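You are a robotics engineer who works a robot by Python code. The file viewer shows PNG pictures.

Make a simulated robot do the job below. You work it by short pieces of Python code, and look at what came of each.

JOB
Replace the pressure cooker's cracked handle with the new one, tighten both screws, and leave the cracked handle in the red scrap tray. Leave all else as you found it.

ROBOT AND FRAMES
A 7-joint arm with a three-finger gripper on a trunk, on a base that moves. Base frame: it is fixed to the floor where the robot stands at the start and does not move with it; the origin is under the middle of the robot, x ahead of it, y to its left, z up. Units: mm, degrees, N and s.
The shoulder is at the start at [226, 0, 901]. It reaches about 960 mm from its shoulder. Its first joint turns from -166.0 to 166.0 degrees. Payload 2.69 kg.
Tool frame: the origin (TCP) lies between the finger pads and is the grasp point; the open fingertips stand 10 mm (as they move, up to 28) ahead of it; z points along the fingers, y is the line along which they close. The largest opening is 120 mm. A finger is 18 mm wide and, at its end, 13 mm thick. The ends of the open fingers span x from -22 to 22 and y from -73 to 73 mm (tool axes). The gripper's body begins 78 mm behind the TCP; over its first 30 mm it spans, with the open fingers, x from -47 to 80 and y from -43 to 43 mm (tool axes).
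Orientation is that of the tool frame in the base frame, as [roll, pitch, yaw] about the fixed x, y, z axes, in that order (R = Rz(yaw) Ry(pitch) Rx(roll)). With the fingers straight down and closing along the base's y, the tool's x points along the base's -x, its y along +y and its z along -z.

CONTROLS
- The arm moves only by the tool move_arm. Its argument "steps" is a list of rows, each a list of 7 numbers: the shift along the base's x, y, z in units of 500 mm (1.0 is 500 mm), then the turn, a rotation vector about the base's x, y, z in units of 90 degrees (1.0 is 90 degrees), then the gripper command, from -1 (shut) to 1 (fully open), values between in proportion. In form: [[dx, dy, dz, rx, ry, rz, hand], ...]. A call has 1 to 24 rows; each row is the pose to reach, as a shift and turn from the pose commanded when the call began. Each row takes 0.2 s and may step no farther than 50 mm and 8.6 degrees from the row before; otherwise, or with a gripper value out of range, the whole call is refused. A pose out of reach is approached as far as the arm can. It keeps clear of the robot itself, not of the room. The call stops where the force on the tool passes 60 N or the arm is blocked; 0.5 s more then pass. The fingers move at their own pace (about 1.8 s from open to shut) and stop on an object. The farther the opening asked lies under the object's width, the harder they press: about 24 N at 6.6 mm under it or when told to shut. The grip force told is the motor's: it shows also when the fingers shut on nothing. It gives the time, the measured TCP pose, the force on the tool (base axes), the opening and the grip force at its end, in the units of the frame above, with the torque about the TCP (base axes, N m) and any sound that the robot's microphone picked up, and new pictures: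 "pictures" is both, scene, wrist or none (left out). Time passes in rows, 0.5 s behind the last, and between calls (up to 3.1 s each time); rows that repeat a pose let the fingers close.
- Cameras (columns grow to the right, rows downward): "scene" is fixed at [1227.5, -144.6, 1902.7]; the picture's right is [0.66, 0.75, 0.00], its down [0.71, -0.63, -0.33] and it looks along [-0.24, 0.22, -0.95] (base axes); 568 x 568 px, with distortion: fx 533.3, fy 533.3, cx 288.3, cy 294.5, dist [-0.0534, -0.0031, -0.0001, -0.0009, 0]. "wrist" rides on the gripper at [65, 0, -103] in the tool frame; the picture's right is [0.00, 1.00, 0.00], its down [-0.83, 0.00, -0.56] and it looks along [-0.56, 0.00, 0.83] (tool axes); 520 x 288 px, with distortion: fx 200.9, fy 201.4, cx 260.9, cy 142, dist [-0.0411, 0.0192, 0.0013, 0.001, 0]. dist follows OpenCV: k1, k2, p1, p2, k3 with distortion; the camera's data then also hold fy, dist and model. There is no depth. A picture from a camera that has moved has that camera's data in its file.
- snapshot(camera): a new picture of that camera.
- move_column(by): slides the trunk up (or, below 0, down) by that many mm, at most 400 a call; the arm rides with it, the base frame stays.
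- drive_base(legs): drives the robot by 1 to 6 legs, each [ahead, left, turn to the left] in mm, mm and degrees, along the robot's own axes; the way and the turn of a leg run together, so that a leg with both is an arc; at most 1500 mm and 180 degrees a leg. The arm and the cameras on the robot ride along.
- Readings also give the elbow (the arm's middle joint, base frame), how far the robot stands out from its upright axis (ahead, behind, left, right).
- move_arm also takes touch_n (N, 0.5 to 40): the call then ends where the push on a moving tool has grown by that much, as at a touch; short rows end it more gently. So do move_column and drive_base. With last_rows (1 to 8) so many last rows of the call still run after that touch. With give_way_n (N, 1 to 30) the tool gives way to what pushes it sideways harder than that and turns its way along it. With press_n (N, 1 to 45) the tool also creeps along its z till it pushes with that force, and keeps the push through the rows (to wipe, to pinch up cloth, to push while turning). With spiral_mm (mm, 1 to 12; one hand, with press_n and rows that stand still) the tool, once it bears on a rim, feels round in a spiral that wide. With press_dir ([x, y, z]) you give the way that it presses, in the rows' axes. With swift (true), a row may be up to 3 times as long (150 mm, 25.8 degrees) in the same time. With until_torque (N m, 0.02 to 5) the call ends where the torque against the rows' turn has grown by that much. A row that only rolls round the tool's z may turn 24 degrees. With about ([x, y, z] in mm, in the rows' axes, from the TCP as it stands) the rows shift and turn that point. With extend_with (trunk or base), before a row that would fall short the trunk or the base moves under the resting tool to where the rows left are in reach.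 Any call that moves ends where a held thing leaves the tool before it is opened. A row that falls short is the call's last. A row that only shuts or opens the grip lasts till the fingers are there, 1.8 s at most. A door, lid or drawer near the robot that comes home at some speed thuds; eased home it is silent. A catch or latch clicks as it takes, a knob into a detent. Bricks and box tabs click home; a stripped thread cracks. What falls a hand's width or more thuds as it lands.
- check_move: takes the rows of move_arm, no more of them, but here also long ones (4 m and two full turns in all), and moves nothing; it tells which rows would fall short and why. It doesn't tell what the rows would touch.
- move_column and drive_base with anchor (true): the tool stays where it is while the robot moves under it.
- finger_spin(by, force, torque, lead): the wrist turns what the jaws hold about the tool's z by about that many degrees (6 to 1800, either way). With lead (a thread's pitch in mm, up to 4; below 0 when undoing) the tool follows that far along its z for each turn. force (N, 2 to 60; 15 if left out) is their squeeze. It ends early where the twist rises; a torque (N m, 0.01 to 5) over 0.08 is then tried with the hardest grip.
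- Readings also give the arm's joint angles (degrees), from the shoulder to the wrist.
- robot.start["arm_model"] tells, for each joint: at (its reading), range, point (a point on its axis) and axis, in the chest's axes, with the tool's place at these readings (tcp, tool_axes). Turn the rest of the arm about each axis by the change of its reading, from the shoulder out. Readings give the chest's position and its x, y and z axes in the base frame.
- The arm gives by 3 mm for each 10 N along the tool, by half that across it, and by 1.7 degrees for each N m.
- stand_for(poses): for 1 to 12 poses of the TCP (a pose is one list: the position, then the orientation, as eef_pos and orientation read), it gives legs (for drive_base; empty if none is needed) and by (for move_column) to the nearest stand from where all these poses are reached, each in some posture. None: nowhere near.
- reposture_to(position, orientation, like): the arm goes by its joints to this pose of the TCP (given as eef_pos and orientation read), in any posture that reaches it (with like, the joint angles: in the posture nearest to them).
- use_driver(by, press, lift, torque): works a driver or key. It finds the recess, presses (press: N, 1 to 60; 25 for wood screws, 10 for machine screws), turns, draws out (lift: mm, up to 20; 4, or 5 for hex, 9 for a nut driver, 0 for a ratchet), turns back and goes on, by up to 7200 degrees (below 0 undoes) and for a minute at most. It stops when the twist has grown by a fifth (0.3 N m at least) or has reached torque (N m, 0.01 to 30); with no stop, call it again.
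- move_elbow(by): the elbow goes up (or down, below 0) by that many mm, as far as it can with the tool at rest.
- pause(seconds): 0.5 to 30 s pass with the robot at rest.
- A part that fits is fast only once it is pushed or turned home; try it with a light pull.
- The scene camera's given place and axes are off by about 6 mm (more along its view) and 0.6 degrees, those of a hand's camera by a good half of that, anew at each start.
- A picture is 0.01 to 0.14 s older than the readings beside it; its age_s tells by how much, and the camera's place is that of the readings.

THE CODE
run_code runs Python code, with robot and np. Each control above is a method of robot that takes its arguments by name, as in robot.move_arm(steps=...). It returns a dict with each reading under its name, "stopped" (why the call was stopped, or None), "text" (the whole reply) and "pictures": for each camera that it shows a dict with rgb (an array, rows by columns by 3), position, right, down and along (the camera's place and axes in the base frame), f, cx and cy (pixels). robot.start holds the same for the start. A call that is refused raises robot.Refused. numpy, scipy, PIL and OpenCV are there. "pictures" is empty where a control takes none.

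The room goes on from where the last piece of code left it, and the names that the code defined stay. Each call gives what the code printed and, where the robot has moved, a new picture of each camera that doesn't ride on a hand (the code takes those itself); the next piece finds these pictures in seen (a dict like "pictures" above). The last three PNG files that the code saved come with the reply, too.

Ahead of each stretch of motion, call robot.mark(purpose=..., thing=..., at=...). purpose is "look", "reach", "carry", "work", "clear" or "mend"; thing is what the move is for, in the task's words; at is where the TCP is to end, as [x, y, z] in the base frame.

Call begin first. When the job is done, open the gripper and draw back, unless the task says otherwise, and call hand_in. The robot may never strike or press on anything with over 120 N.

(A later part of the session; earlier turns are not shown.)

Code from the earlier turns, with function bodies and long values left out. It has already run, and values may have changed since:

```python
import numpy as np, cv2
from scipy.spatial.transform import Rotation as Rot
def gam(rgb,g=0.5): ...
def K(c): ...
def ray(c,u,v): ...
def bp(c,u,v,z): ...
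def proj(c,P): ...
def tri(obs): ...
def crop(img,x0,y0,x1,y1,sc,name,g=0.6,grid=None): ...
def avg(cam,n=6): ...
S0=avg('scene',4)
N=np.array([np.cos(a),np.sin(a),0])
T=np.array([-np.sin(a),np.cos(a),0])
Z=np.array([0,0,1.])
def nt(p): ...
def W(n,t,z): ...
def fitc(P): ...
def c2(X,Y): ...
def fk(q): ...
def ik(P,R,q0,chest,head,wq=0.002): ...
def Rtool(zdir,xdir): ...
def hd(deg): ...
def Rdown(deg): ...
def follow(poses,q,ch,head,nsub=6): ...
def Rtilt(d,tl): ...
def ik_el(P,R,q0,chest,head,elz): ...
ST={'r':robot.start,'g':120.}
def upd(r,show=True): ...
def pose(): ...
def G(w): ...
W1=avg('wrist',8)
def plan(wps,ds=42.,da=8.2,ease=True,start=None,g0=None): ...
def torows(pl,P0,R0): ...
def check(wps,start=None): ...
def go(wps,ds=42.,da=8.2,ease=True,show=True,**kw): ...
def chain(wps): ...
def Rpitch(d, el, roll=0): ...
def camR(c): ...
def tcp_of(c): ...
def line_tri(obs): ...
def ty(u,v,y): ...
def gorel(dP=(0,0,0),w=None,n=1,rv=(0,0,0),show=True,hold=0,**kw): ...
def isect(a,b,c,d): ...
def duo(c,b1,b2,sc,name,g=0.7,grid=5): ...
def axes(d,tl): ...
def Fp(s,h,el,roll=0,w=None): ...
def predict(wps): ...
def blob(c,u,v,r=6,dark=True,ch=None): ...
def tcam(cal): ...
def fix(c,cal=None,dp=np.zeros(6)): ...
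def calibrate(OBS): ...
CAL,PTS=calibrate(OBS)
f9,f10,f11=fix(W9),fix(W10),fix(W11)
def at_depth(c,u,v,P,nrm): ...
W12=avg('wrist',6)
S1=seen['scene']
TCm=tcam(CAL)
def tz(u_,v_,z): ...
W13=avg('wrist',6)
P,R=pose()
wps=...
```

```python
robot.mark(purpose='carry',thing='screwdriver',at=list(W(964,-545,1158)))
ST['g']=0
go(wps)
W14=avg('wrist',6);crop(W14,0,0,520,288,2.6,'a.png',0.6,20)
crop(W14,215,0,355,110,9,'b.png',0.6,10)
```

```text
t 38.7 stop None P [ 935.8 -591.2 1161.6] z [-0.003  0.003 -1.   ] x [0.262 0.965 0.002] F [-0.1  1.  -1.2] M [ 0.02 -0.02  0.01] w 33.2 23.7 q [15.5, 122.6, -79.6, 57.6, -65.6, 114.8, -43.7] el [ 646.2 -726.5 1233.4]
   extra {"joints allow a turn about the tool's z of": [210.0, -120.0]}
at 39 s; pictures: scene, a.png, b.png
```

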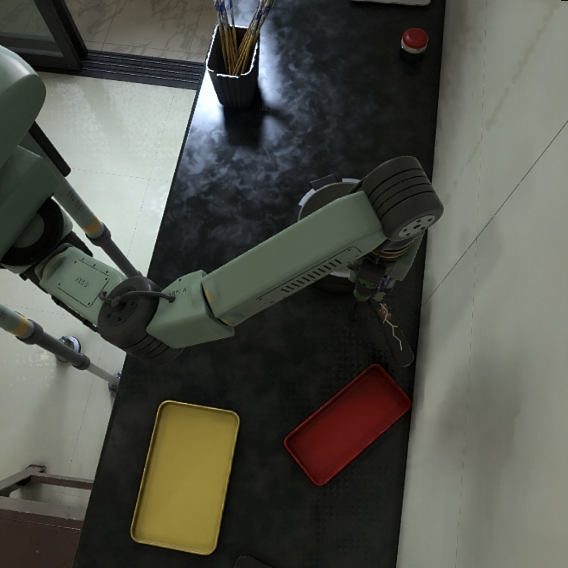

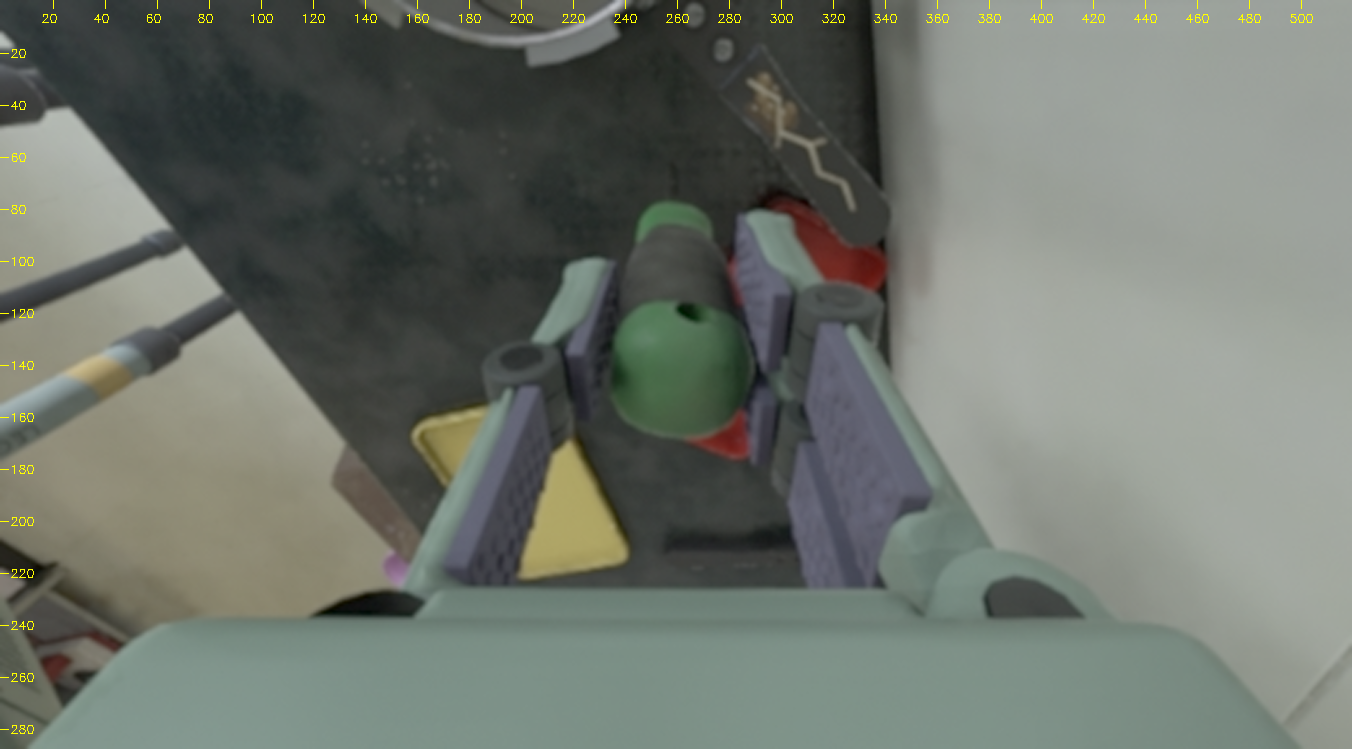

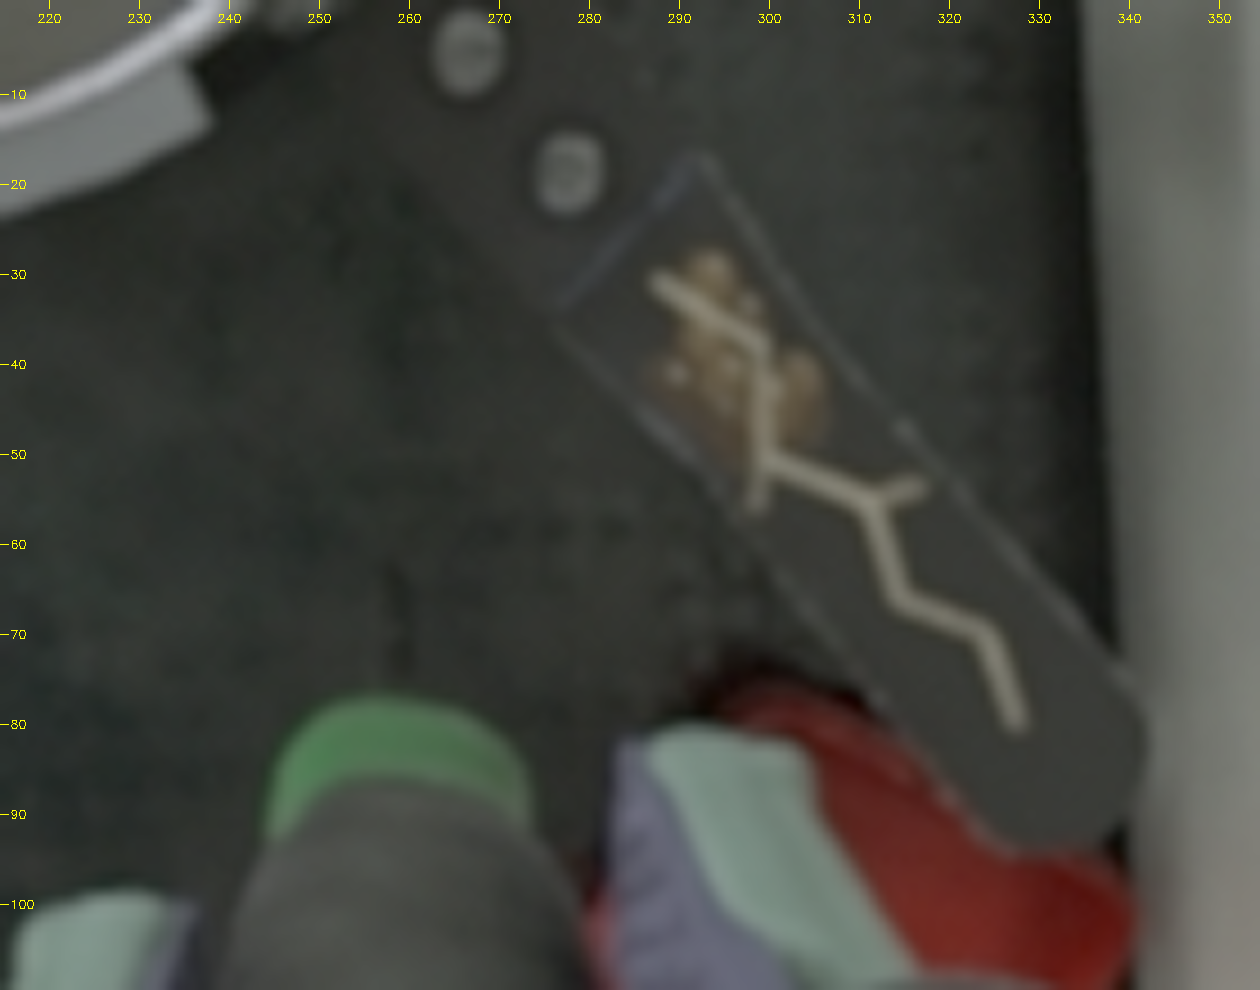

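```python
def stretch(c,x0,y0,x1,y1,sc,name,grid=5,lo=None,hi=None):
    im=np.asarray(c['rgb'],float).copy();p=im[y0:y1,x0:x1]
    lo=np.percentile(p,1) if lo is None else lo;hi=np.percentile(p,99) if hi is None else hi
    return crop(np.clip((im-lo)/(hi-lo),0,1)*255,x0,y0,x1,y1,sc,name,1.0,grid)
W14=avg('wrist',12)
stretch(W14,240,45,280,76,24,'a.png')
b2=blob(W14,277.9,18.7,7,dark=False);print(b2,blob(W1,305.7,186.3,3,dark=False),blob(W1,312.3,181.5,3,dark=False))
f14=fix(W14);f1=fix(W1)
for nm,a_,b_ in [('s1',(312.3,181.5),(266.7,5.3)),('s2',(305.7,186.3),b2),('crack',(273,208.3),(327.6,80))]:
    P,res=tri([(f1,*a_),(f14,*b_)]);print(nm,nt(P),res)
```

```text
(np.float64(278.26), np.float64(18.86)) (np.float64(307.25), np.float64(187.72)) (np.float64(312.93), np.float64(182.06))
s1 [ 960.8 -526.9  960.3] [0.67 0.67]
s2 [ 971.9 -545.1  959.6] [0.37 0.37]
crack [1028.8 -644.9  955. ] [0.05 0.05]
at 39 s; pictures: a.png
```

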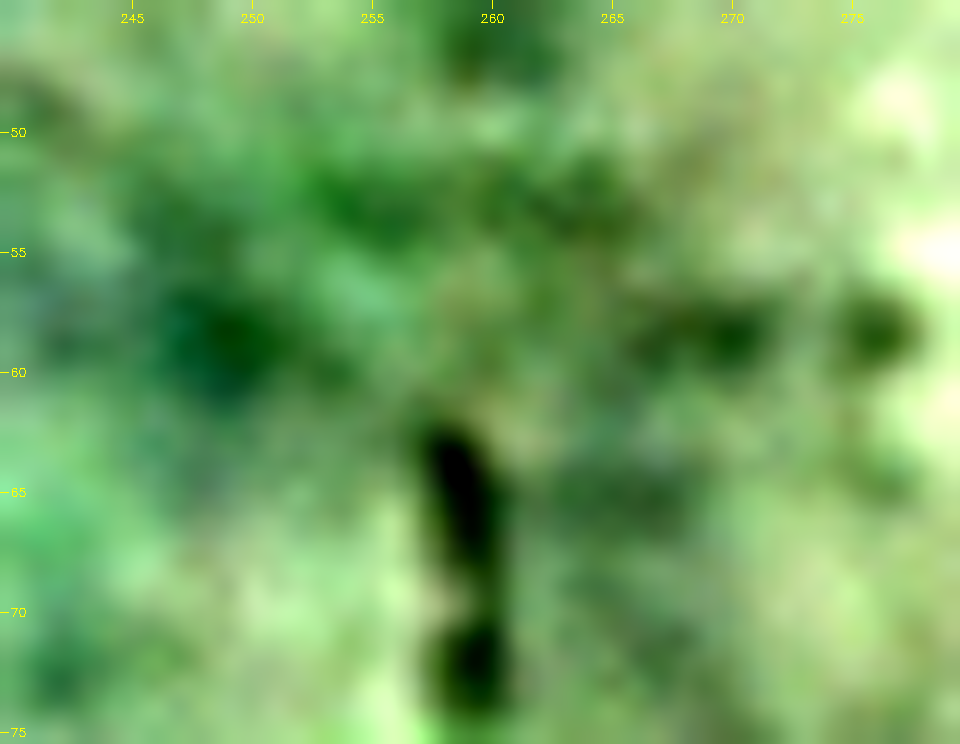

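```python
SC2=W(971.9,-545.1,961);SC1=W(960.8,-526.9,961)
TIP=np.array([1.2,-4.0,185.])
Rs=Rpitch(75,90)
robot.mark(purpose='reach',thing='outer screw',at=list(SC2+Z*7-Rs@TIP))
go([(SC2+Z*13-Rs@TIP+W(-6,-7,0),Rs,None),(SC2+Z*7-Rs@TIP,Rs,None)],ds=20)
W15=avg('wrist',10);stretch(W15,230,30,290,82,18,'a.png')
f15=fix(W15);P,R=tcp_of(W15)
print('s2 px',proj(f15,SC2-Z*1),'s1 px',proj(f15,SC1-Z),'tip px',proj(TCm,TIP),'tip',nt(P+R@TIP))
```

```text
t 40.1 stop None P [ 976.6 -546.4 1154.4] z [-0.003  0.003 -1.   ] x [0.264 0.965 0.002] F [ 0.2 -0.7 -0.4] M [-0.03  0.04 -0.02] w 33.2 24.1 q [2.0, 121.4, -85.2, 42.9, -70.3, 115.6, -47.3] el [ 675.8 -659.  1223.9]
   extra {"joints allow a turn about the tool's z of": [220.0, -120.0]}
s2 px [257.5062784   61.29624344] s1 px [246.25354858  50.2531194 ] tip px [257.58370026  62.89439629] tip [ 972.1 -545.5  969.1]
at 40 s; pictures: scene, a.png
```

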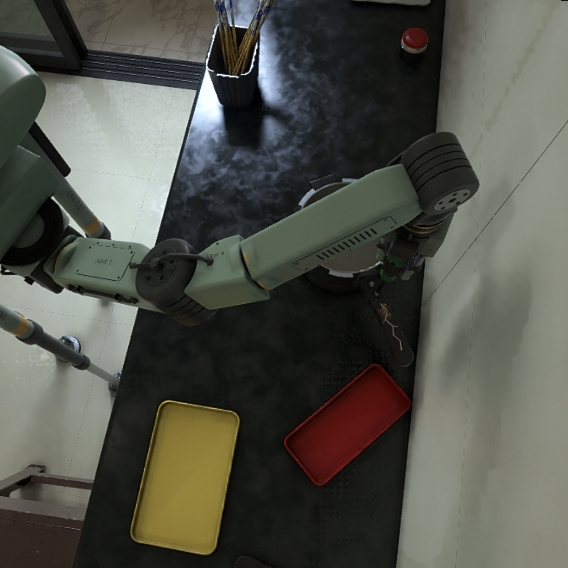

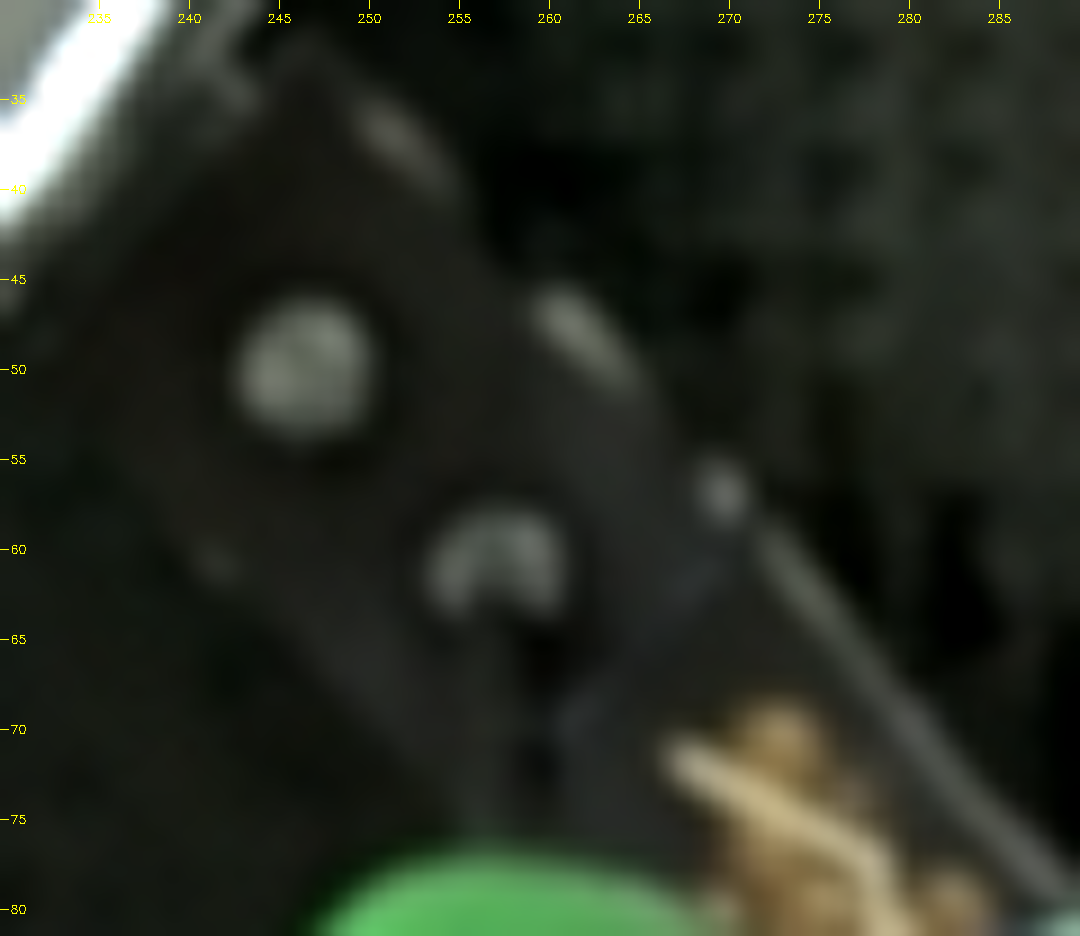

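```python
robot.mark(purpose='work',thing='outer screw',at=list(SC2-Rs@TIP))
r=upd(robot.use_driver(by=-720,press=9,lift=4));print(r['text'])
W16=avg('wrist',8);crop(W16,0,0,520,288,2.6,'a.png',0.6,20);stretch(W16,225,30,295,85,16,'b.png')
```

```text
t 73.7 stop the arm has no room here P [ 972.  -545.4 1148.2] z [ 0.008 -0.003 -1.   ] x [0.384 0.923 0.   ] F [-0.5  1.  -0.2] M [-0.    0.01  0.  ] w 33.2 24.0 q [4.0, 118.8, -79.0, 47.5, -74.8, 116.3, -36.9] el [ 679.7 -679.2 1215.8]
   extra {'turned': 0.0}
t: 73.7
eef_pos: [1098.6, 187.8, 1148.2]
orientation: [179.5, 0.0, 106.4]
ft_force: [-1.0, 0.5, -0.2]
wrist_torque: [-0.01, 0.01, 0.0]
grip_width: 33.2
grip_force: 24.0
joint angles: [4.0, 118.8, -79.0, 47.5, -74.8, 116.3, -36.9]
elbow: [955.7, -100.1, 1215.8]
trunk travel left (down, up): [-611.0, 2.0]
robot x, y, heading: [448.5, -291.7, 19.5]
stands out: [821.0, 306.0, 322.0, 306.0]
chest position: [569.5, -250.7, 1034.1]
chest axes: [[0.9419, 0.336, 0.0], [-0.336, 0.9419, 0.0], [0.0, 0.0, 1.0]]
turned: 0.0
stopped: the arm has no room here
at 74 s; pictures: scene, a.png, b.png
```

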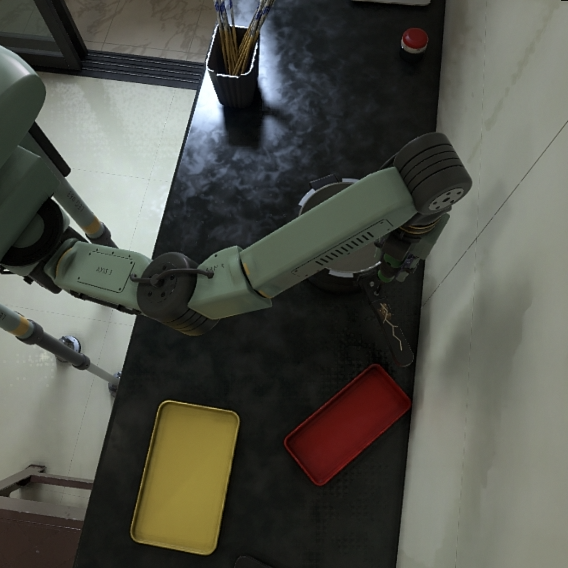

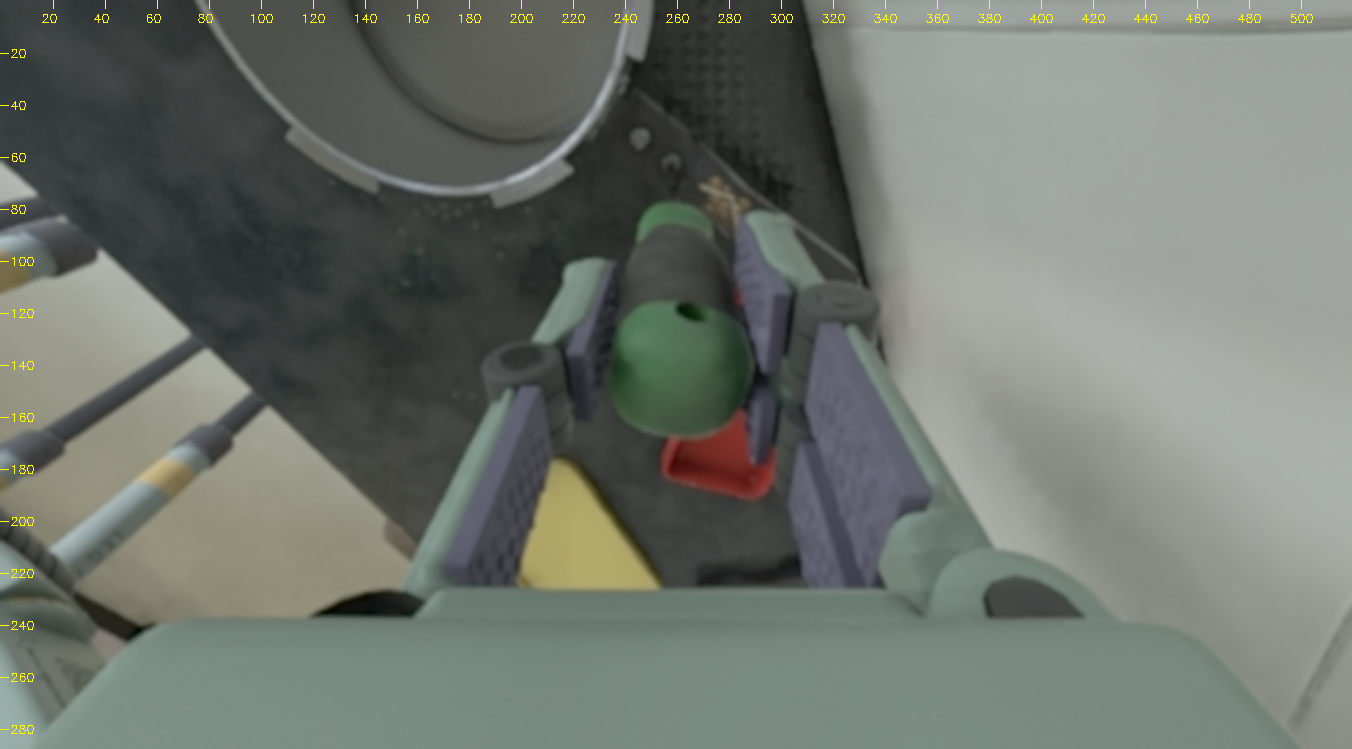

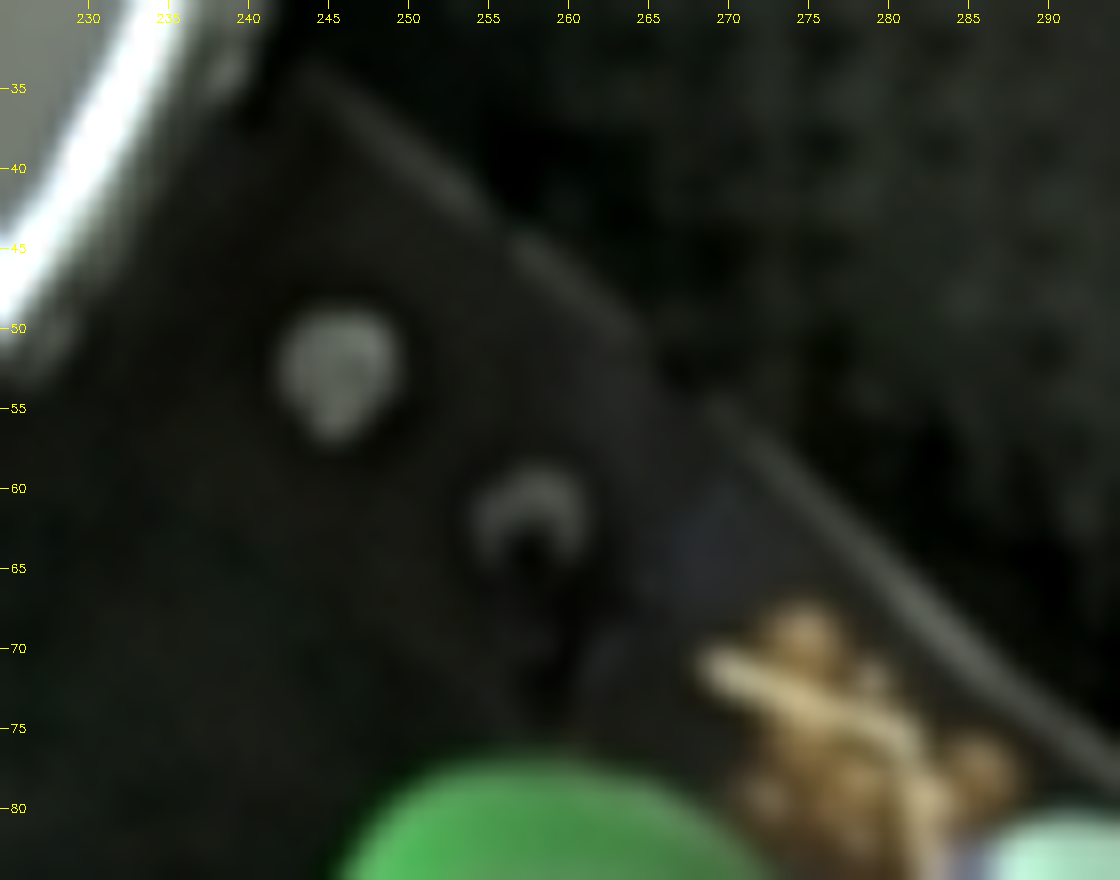

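```python
P,R=pose();print('tip now',nt(P+R@TIP))
for dz in (0,-15,-25,-35):
    for lean in (0,1.5,3):
        Rl=Rot.from_rotvec(T*np.radians(lean)).as_matrix()
        Rt=Rl@Rpitch(67,90);Pt=P+R@TIP-Rt@(TIP+[0,0,dz])
        print(dz,lean,nt(Rt[:,2]*100),chain([(Pt,Rt)])[:110])
for a_ in (-120,-90,-45,45,90,120,180): print(a_,robot.check_move(steps=[[0,0,0,0,0,a_/90,-1]])['text'][:150])
r=ST['r'];ch=np.array(r['chest position'])
for n0,t0,h in [(164.8,-508.7,19.5),(185,-530,39)]:
  ch=W(n0,t0,1035)+126*np.array([np.cos(np.radians(h)),np.sin(np.radians(h)),0])
  for z in (1148,1125):
    for ez in (1200,1215,1230,1250):
        q,e,pts=ik_el(W(972,-545,z),Rpitch(67,90),np.array(r['joint angles']),ch,h,ez);print(n0,z,np.round(q,1),round(e,1),nt(pts[3]))
```

```text
tip now [ 970.2 -543.4  963.2]
0 0 [   0.    0. -100.] every row is in reach
0 1.5 [  -2.6    0.  -100. ] every row is in reach
0 3 [ -5.2   0.  -99.9] every row is in reach
-15 0 [   0.    0. -100.] every row is in reach
-15 1.5 [  -2.6    0.  -100. ] every row is in reach
-15 3 [ -5.2   0.  -99.9] every row is in reach
-25 0 [   0.    0. -100.] every row is in reach
-25 1.5 [  -2.6    0.  -100. ] every row is in reach
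-25 3 [ -5.2   0.  -99.9] every row is in reach
-35 0 [   0.    0. -100.] every row is in reach
-35 1.5 [  -2.6    0.  -100. ] every row is in reach
-35 3 [ -5.2   0.  -99.9] every row is in reach
-120 every row is in reach
-90 every row is in reach
-45 every row is in reach
45 every row is in reach
90 every row is in reach
120 every row is in reach
180 would fall short: row 1 (row 1: joint 6, 7 at its end (1 is at the shoulder); short by 2.0 mm and 44.0 degrees; another posture of the arm reaches the
164.8 1148 [  3.6 120.4 -83.3  46.3 -70.9 115.  -37.8] 0.0 [ 675.2 -672.9 1220.9]
164.8 1148 [  3.6 120.4 -83.3  46.3 -70.9 115.  -37.8] 0.0 [ 675.2 -672.9 1220.9]
164.8 1148 [  3.8 122.6 -88.4  46.3 -66.1 112.9 -38.6] 0.0 [ 669.8 -671.4 1230. ]
164.8 1148 [  3.8 124.  -91.6  46.3 -63.1 111.7 -39.3] 0.0 [ 666.4 -670.  1235.5]
164.8 1125 [  5.8 116.1 -77.7  51.8 -75.5 115.  -34.4] 0.0 [ 681.7 -689.9 1200.3]
164.8 1125 [  6.4 119.4 -84.3  51.8 -69.  111.8 -35.5] 0.0 [ 673.6 -688.9 1215. ]
164.8 1125 [  6.6 122.9 -91.5  51.8 -62.3 108.6 -37.1] 0.0 [ 665.2 -685.4 1230. ]
164.8 1125 [  6.5 124.  -93.7  51.8 -60.3 107.7 -37.6] 0.0 [ 662.7 -683.9 1234.5]
185 1148 [ 36.1 119.6 -76.8  59.4 -69.1 115.  -35.6] 0.0 [ 680.9 -684.3 1219.9]
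185 1148 [ 36.1 119.6 -76.8  59.3 -69.1 115.  -35.6] 0.0 [ 680.9 -684.3 1219.9]
185 1148 [ 36.6 121.9 -80.6  59.3 -65.4 112.9 -36.5] 0.0 [ 674.7 -682.6 1230. ]
185 1148 [ 37.  124.  -84.2  59.3 -62.  111.  -37.6] 0.0 [ 669.  -680.2 1239.3]
185 1125 [ 37.4 115.7 -73.7  63.8 -72.3 114.8 -33. ] 0.0 [ 685.9 -697.6 1200. ]
185 1125 [ 38.3 118.9 -78.6  63.8 -67.5 111.7 -34.2] 0.0 [ 677.2 -696.1 1215. ]
185 1125 [ 38.9 122.2 -83.6  63.8 -62.6 108.6 -35.7] 0.0 [ 668.6 -692.7 1230. ]
185 1125 [ 39.1 124.  -86.5  63.8 -59.9 107.  -36.6] 0.0 [ 664.  -690.  1238.1]
at 74 s; pictures: scene
```

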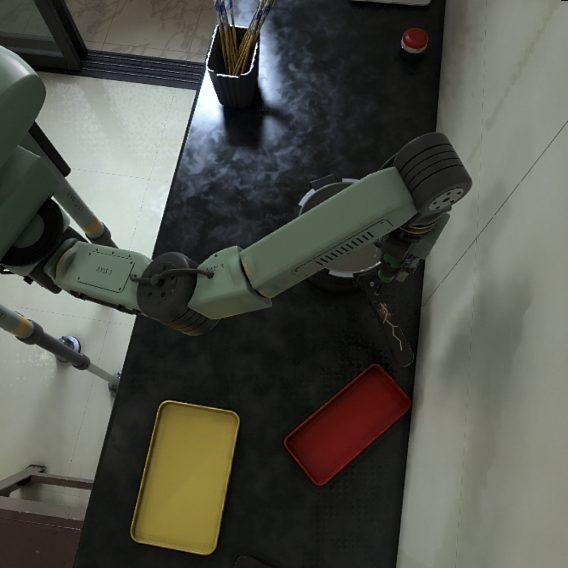

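```python
robot.mark(purpose='mend',thing='screwdriver grip',at=list(SC2+Z*169))
f16=fix(W16);P,R=tcp_of(W16)
print('screw seen',nt(bp(f16,257.7,62.2,959.6)),'tip',nt(P+R@TIP))
Pm,Rm=pose();Rv=Rpitch(67,90)
tipnow=Pm+Rm@TIP;off=bp(f16,257.7,62.2,959.6)-(P+R@TIP);off[2]=0
go([(tipnow+off-Rv@TIP,Rv,None)],show=False)
r=gorel(-Z*9,n=6,touch_n=3)
W17=avg('wrist',8);stretch(W17,225,30,295,85,16,'b.png')
print('tip',nt(pose()[0]+pose()[1]@TIP))
```

```text
screw seen [ 971.2 -543.8  959.6] tip [ 971.1 -543.7  964.2]
t 75.4 stop stopped in row 3: the force on the tool changed by as much as was asked; the commanded pose now lies on the row's line, as far along as the tool got P [ 973.7 -544.8 1148.1] z [ 0.003 -0.003 -1.   ] x [ 0.388  0.922 -0.002] F [-0.1  0.5  0.8] M [0.05 0.1  0.01] w 33.2 23.8 q [3.6, 120.0, -82.4, 46.5, -71.9, 115.3, -37.5] el [ 679.2 -674.7 1217.2]
   extra {"joints allow a turn about the tool's z of": [210.0, -130.0], 'stopped in row 3': "the force on the tool changed by as much as was asked; the commanded pose now lies on the row's line, as far along as the tool got"}
tip [ 971.  -542.7  963.1]
at 75 s; pictures: scene, b.png
```

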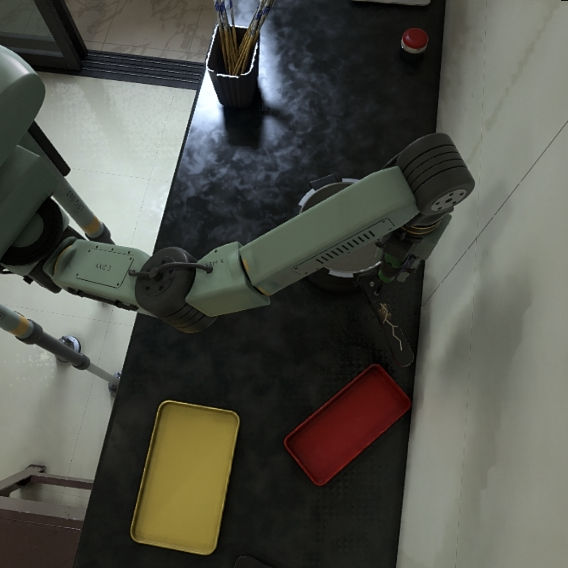

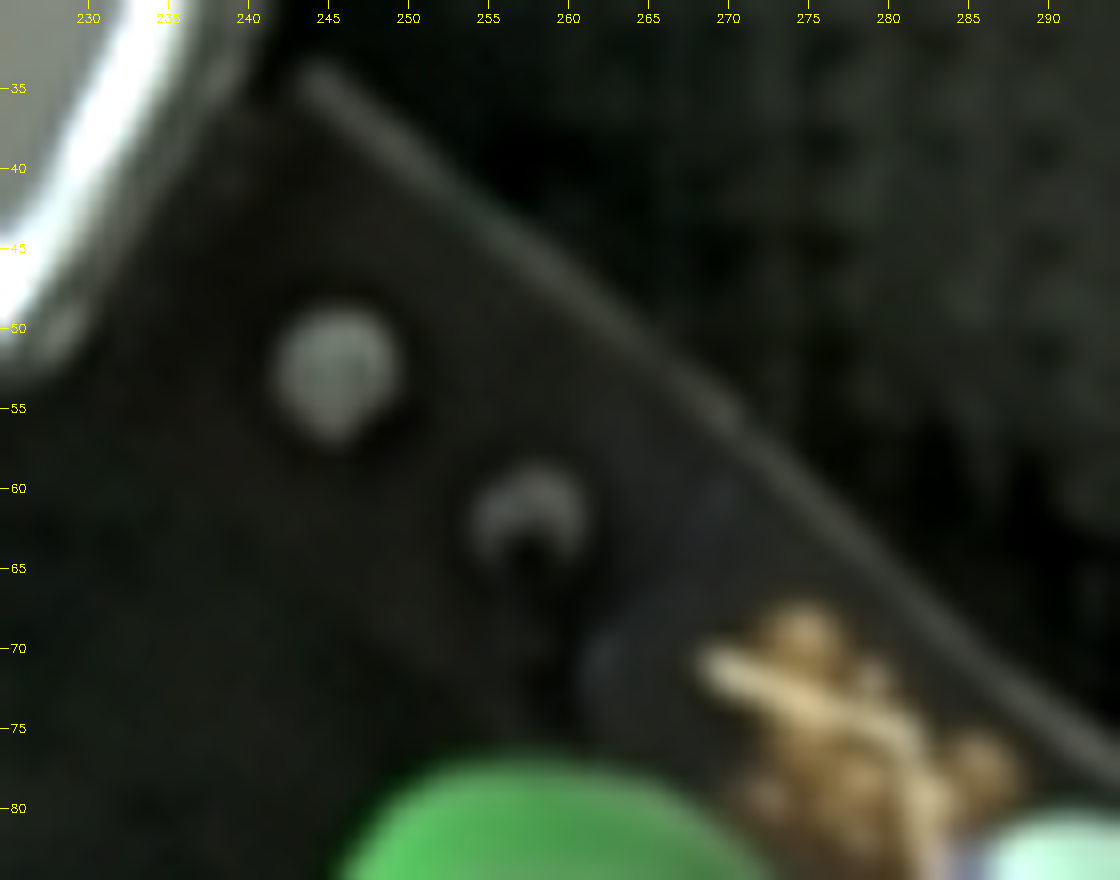

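```python
ST['g']=32.3
r=gorel(-Z*0.5,n=1,hold=1)
W18=avg('wrist',4);crop(W18,210,40,320,185,8,'a.png',0.7,10)
```

```text
t 76.4 stop None P [ 973.6 -546.2 1148.2] z [ 0.    -0.004 -1.   ] x [ 0.392  0.92  -0.003] F [-0.2 -0.2 -0.6] M [-0.03 -0.02  0.03] w 32.8 0.1 q [3.6, 120.0, -82.4, 46.4, -71.9, 115.3, -37.5] el [ 676.  -673.8 1218.7]
   extra {"joints allow a turn about the tool's z of": [210.0, -130.0]}
at 77 s; pictures: scene, a.png
```

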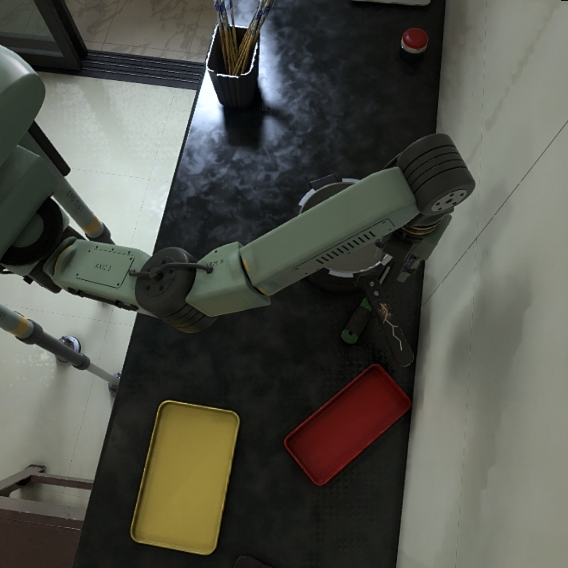

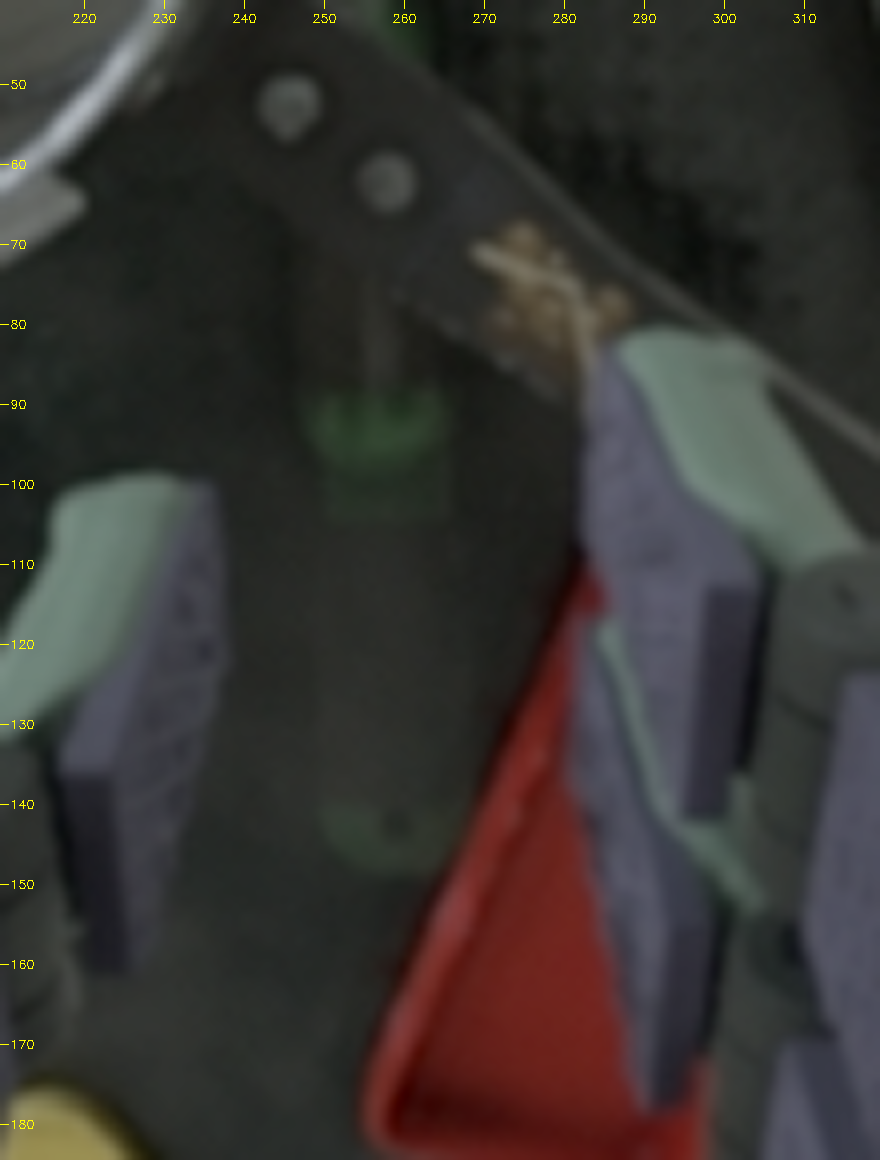

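```python
print(ST['r']['text'])
S2=avg('scene',4);crop(S2,290,220,440,400,6,'a.png',0.5,10)
W19=avg('wrist',6);crop(W19,130,0,390,200,5,'b.png',0.55,10)
```

```text
t: 76.4
eef_pos: [1100.4, 188.2, 1148.2]
orientation: [179.9, 0.2, 105.9]
ft_force: [0.0, -0.3, -0.6]
wrist_torque: [-0.01, -0.04, 0.03]
grip_width: 32.8
grip_force: 0.1
joint angles: [3.6, 120.0, -82.4, 46.4, -71.9, 115.3, -37.5]
elbow: [949.4, -98.2, 1218.7]
joints allow a turn about the tool's z of: [210.0, -130.0]
trunk travel left (down, up): [-613.0, 0.0]
robot x, y, heading: [448.5, -291.7, 19.5]
stands out: [825.0, 306.0, 323.0, 306.0]
chest position: [569.8, -251.1, 1036.3]
chest axes: [[0.9419, 0.336, 0.0], [-0.336, 0.9419, 0.0], [0.0, 0.0, 1.0]]
at 78 s; pictures: a.png, b.png
```

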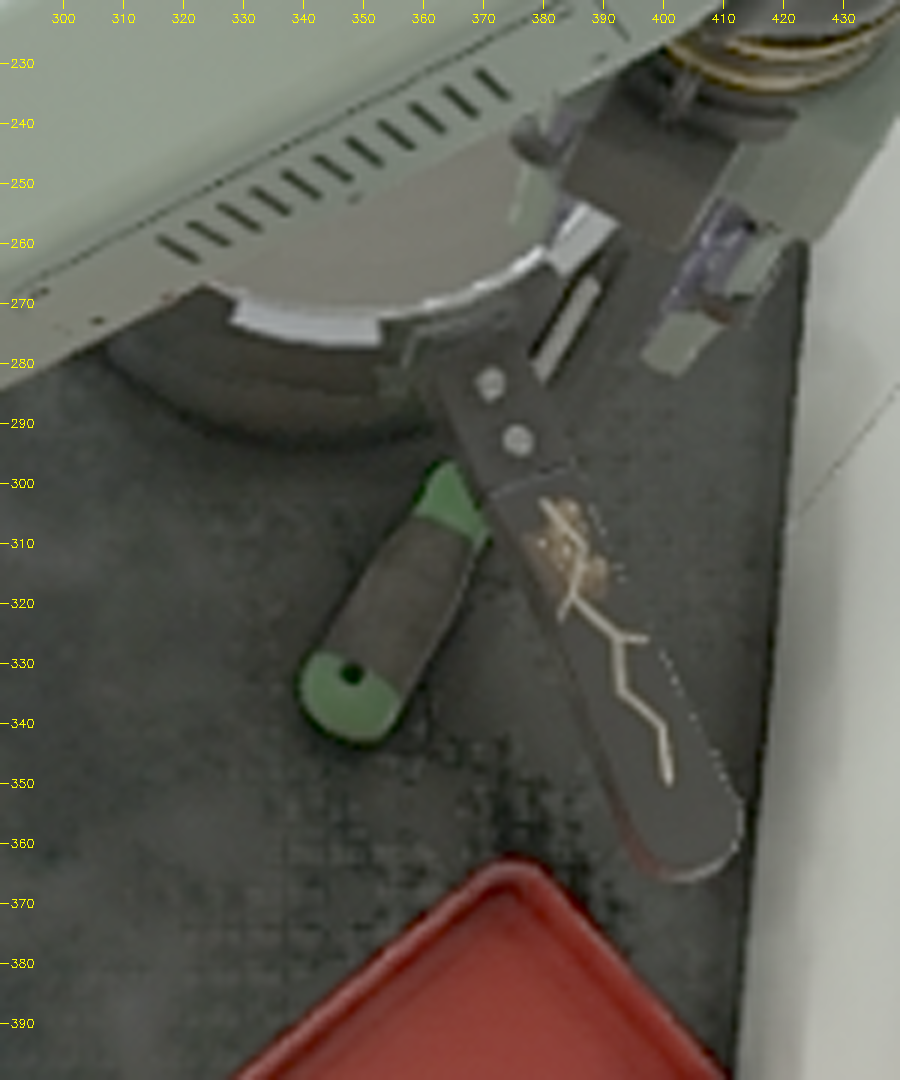

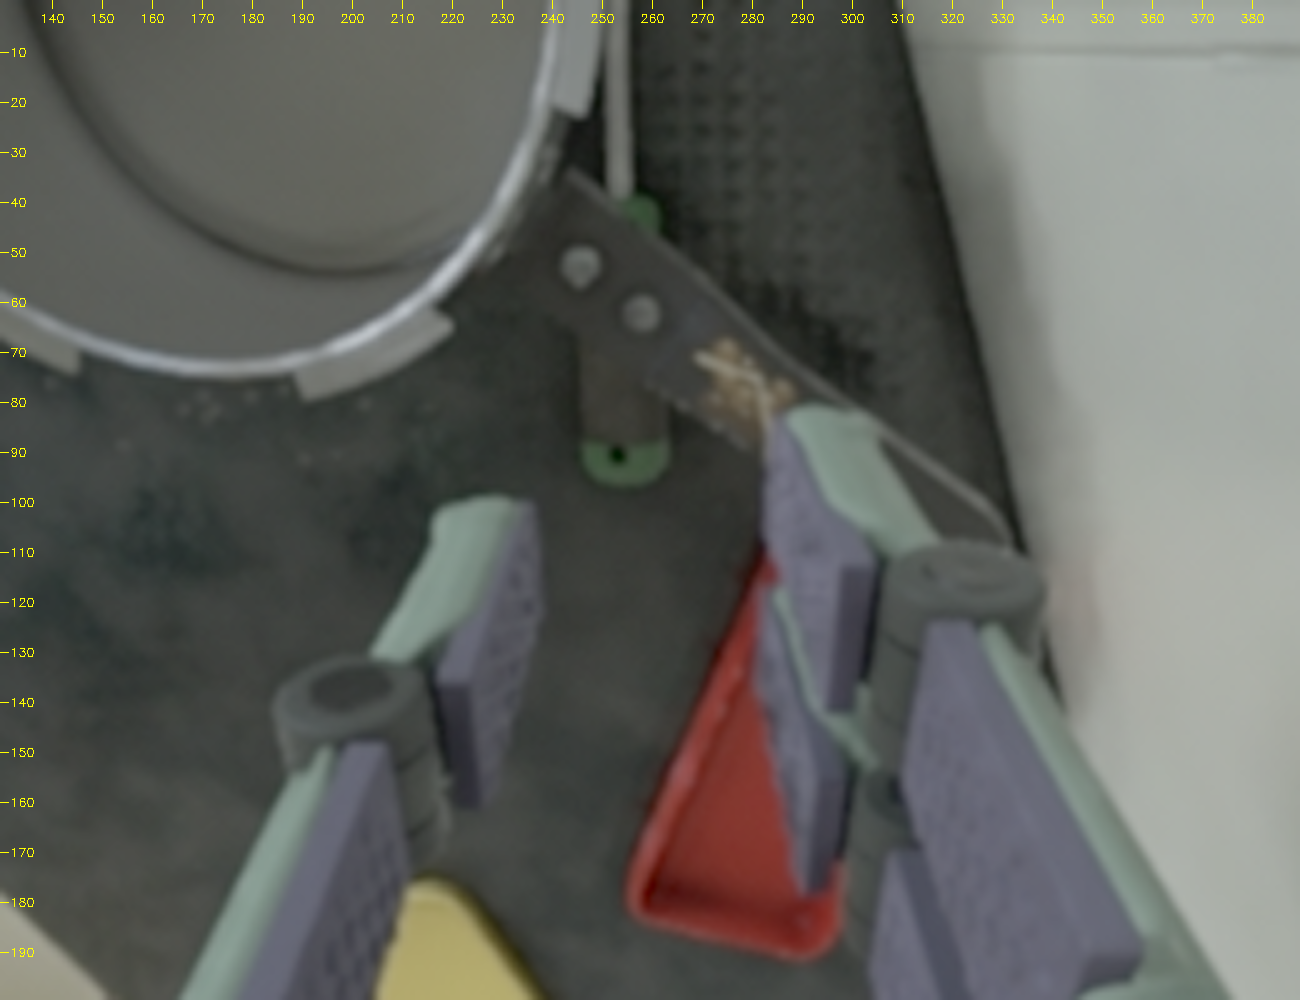

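```python
f19=fix(W19)
hole=bp(f19,253.3,90.5,881);butt=bp(f19,254.5,97,866);sh=bp(f19,253.2,2,857);sh2=bp(f19,253.7,35,860)
print('hole',nt(hole),'butt',nt(butt),'shaft',nt(sh),nt(sh2),'mid',nt(bp(f19,254.6,88,866)))
for nm,uv,z in [('hole',(348,331.7),881),('butt',(345.5,341.5),866),('tip',(393,258),855),('shaft',(383,275),857),('s1',(371.3,283.3),960),('s2',(375.7,293),960),('r4',(374.5,362.5),876),('hend',(406,366),955)]:
    print(nm,nt(bp(S2,*uv,z)))
# handle outline from W14
for uv in [(276,34),(292,16),(300,60),(322,91),(331,94.5),(342,82),(316,47)]: print(uv,nt(bp(f14,*uv,956)))
print('pot rim',fitc([bp(f19,*p,981) for p in [(130,59),(150,68),(175,73),(200,69.5),(220,58),(233,38),(239.5,10)]]))
print('red',nt(bp(f19,283,110,876)),nt(bp(f19,256,178,876)))
```

```text
hole [ 934.3 -603.5  881. ] butt [ 928.5 -621.4  866. ] shaft [ 991.  -473.7  857. ] [ 972.2 -518.4  860. ] mid [ 936.2 -604.5  866. ]
hole [ 934.9 -594.   881. ]
butt [ 933.6 -610.7  866. ]
tip [1011.2 -409.7  855. ]
shaft [ 993.8 -452.8  857. ]
s1 [ 960.9 -515.7  960. ]
s2 [ 971.2 -533.7  960. ]
r4 [ 994.5 -646.   876. ]
hend [1041.4 -661.6  955. ]
(276, 34) [ 965.2 -561.9  956. ]
(292, 16) [ 990.5 -546.4  956. ]
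(300, 60) [ 991.8 -604.5  956. ]
(322, 91) [1018.3 -660.1  956. ]
(331, 94.5) [1031.9 -669.6  956. ]
(342, 82) [1050.1 -653.4  956. ]
(316, 47) [1016.7 -592.7  956. ]
pot rim (array([971.68316552, 234.03861201]), np.float64(89.73127273033923))
red [ 972.7 -666.1  876. ] [ 846.  -817.7  876. ]
at 78 s; pictures: none, as the robot has not moved
```

```python
B0=W(929,-619.5,0);dd=67
Rm_=Rpitch(dd,70);Ft=B0+hd(dd)*33+Z*860.5
Pg=Ft-Rm_[:,2]*28
robot.mark(purpose='mend',thing='screwdriver',at=list(Pg))
wps=[(Pg-Rm_[:,2]*160+W(5,0,10),Rpitch(dd,76),46),(Pg-Rm_[:,2]*100,Rm_,48),(Pg-Rm_[:,2]*45,Rm_,48)]
print(chain(wps+[(Pg,Rm_)]))
go(wps,ds=36)
W20=avg('wrist',6);crop(W20,0,0,520,288,2.6,'a.png',0.55,20)
```

```text
every row is in reach
t 80.0 stop None P [ 930.7 -613.3  929.8] z [ 0.135  0.314 -0.94 ] x [0.366 0.866 0.342] F [-0.5  0.  -0.3] M [ 0.01  0.02 -0.01] w 47.5 0.1 q [38.6, 94.9, -77.8, 94.1, -74.3, 84.4, -29.3] el [ 600.2 -873.1 1074.4]
   extra {"joints allow a turn about the tool's z of": [210.0, -140.0]}
at 80 s; pictures: scene, a.png
```

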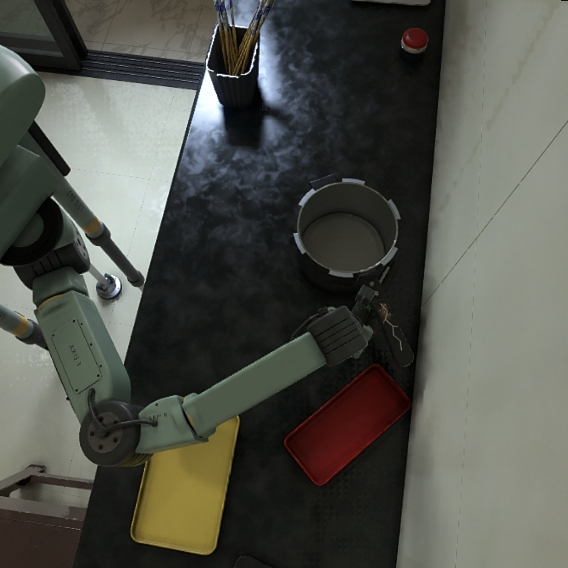

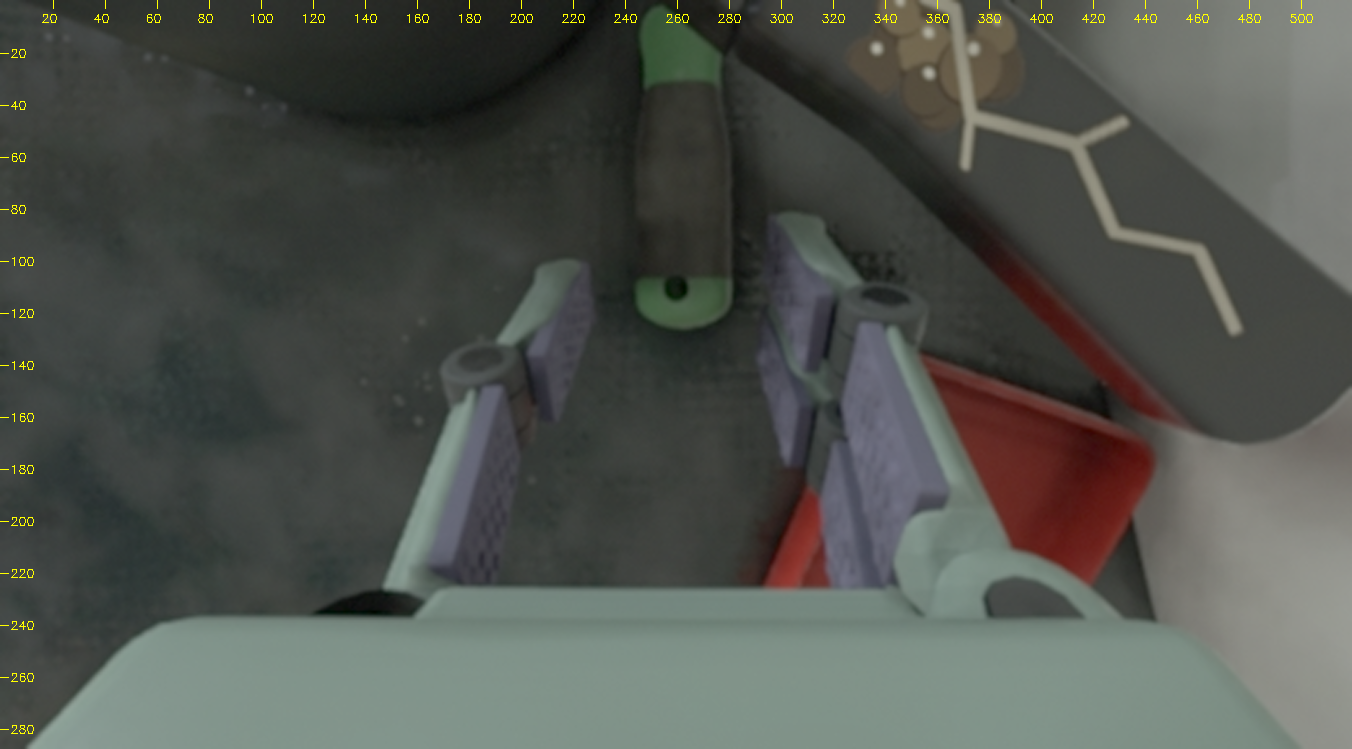

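```python
f20=fix(W20)
print('hole',[(nt(a),b) for a,b in [tri([(f20,259.5,110.3),(f19,253.3,90.5)])]])
c1,c2_=bp(f20,262.7,112,867),bp(f20,261.8,35,863);print(nt(c1),nt(c2_),np.degrees(np.arctan2((c2_-c1)@T,(c2_-c1)@N)),'butt',nt(bp(f20,262.5,126,867)))
print('crack',[(nt(a),b) for a,b in [tri([(f20,475,127.5),(f14,327.6,80)]),tri([(f20,413.5,55),(f14,311.5,55)]),tri([(f20,373.5,44.5),(f14,299.5,50.3)])]])
E=[bp(f20,*p,956) for p in [(290,4),(335,42),(380,88),(445,160)]];print([nt(e) for e in E])
ed=E[2]-E[1];ed/=np.linalg.norm(ed);nr=np.array([ed[1],-ed[0],0])
for pt in [(22,37,28),(22,43,-15),(22,50,-45),(22,43,-70),(47,43,-78),(0,43,-78),(80,15,-78),(47,-43,-78)]:
    p=Pg+Rm_@np.array(pt,float);print(pt,nt(p),'to edge',round((p-E[1])@nr,1),'to pot axis',round(np.linalg.norm((p-W(903,-430,0))[:2]),1))
```

```text
hole [(array([ 933.6, -606.5,  872.5]), array([0.87, 0.87]))]
[ 936.2 -609.9  867. ] [ 960.8 -548.9  863. ] 68.06816108507648 butt [ 931.1 -621.7  867. ]
crack [(array([1027.2, -644.7,  960.2]), array([1.62, 1.62])), (array([1009.3, -603.1,  957.3]), array([1.61, 1.61])), (array([ 993.8, -592.4,  957.1]), array([1.62, 1.62]))]
[array([ 966.8, -564.8,  956. ]), array([ 979.7, -586.4,  956. ]), array([ 993., -613.,  956.]), array([1014.6, -659.9,  956. ])]
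(22, 37, 28) [ 984.  -584.6  868. ] to edge -4.6 to pot axis 174.5
(22, 43, -15) [ 983.8 -600.4  908.4] to edge 2.6 to pot axis 188.6
(22, 50, -45) [ 986.2 -612.6  936.6] to edge 5.8 to pot axis 200.7
(22, 43, -70) [ 976.5 -617.7  960.1] to edge 16.9 to pot axis 201.6
(47, 43, -78) [ 984.6 -598.6  976.2] to edge 1.1 to pot axis 187.3
(0, 43, -78) [ 967.3 -639.3  960.1] to edge 34.7 to pot axis 219.0
(80, 15, -78) [ 970.9 -559.2  987.5] to edge -4.2 to pot axis 145.9
(47, -43, -78) [ 905.4 -565.   976.2] to edge 57.1 to pot axis 135.1
at 80 s; pictures: none, as the robot has not moved
```

```python
dd=68;B0=W(931.4,-621.4,0)
Rr=Rot.from_rotvec(hd(dd)*np.radians(-6)).as_matrix()
Rm_=Rr@Rpitch(dd,70);print('z',nt(Rm_[:,2]*100))
Ax=B0+hd(dd)*31+Z*867
Pg=Ax+Rm_[:,2]*7-Rm_[:,2]*28
print(nt(Pg),[ (nt(Pg+Rm_@np.array(p,float))[2]) for p in [(-22,24,28),(-9,-37,26),(-9,-24,28)]])
go([(Pg-Rm_[:,2]*16,Rm_,46)],ds=20,touch_n=5)
if not ST['r']['stopped']:
    go([(Pg,Rm_,46)],ds=4,touch_n=3,ease=False)
W21=avg('wrist',4);crop(W21,0,0,520,288,2.6,'a.png',0.55,20)
```

```text
z [ 21.9  28.  -93.5]
[ 938.4 -598.5  886.6] [np.float64(855.5), np.float64(855.4), np.float64(854.9)]
t 81.7 stop None P [ 936.4 -601.1  900.5] z [ 0.221  0.287 -0.932] x [0.316 0.883 0.347] F [ 0.   0.2 -0.5] M [-0.01  0.01 -0.05] w 46.1 0.1 q [39.9, 93.1, -80.3, 99.8, -81.1, 78.2, -28.1] el [ 592.8 -879.2 1061.5]
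   extra {"joints allow a turn about the tool's z of": [210.0, -140.0]}
t 83.0 stop None P [ 939.1 -600.   886. ] z [ 0.213  0.278 -0.937] x [0.319 0.886 0.335] F [-0.6  0.1  0.1] M [0.04 0.   0.01] w 46.1 0.1 q [38.9, 92.4, -81.8, 99.2, -82.2, 77.6, -28.0] el [ 599.4 -872.5 1054.7]
   extra {"joints allow a turn about the tool's z of": [210.0, -140.0]}
at 83 s; pictures: scene, a.png
```

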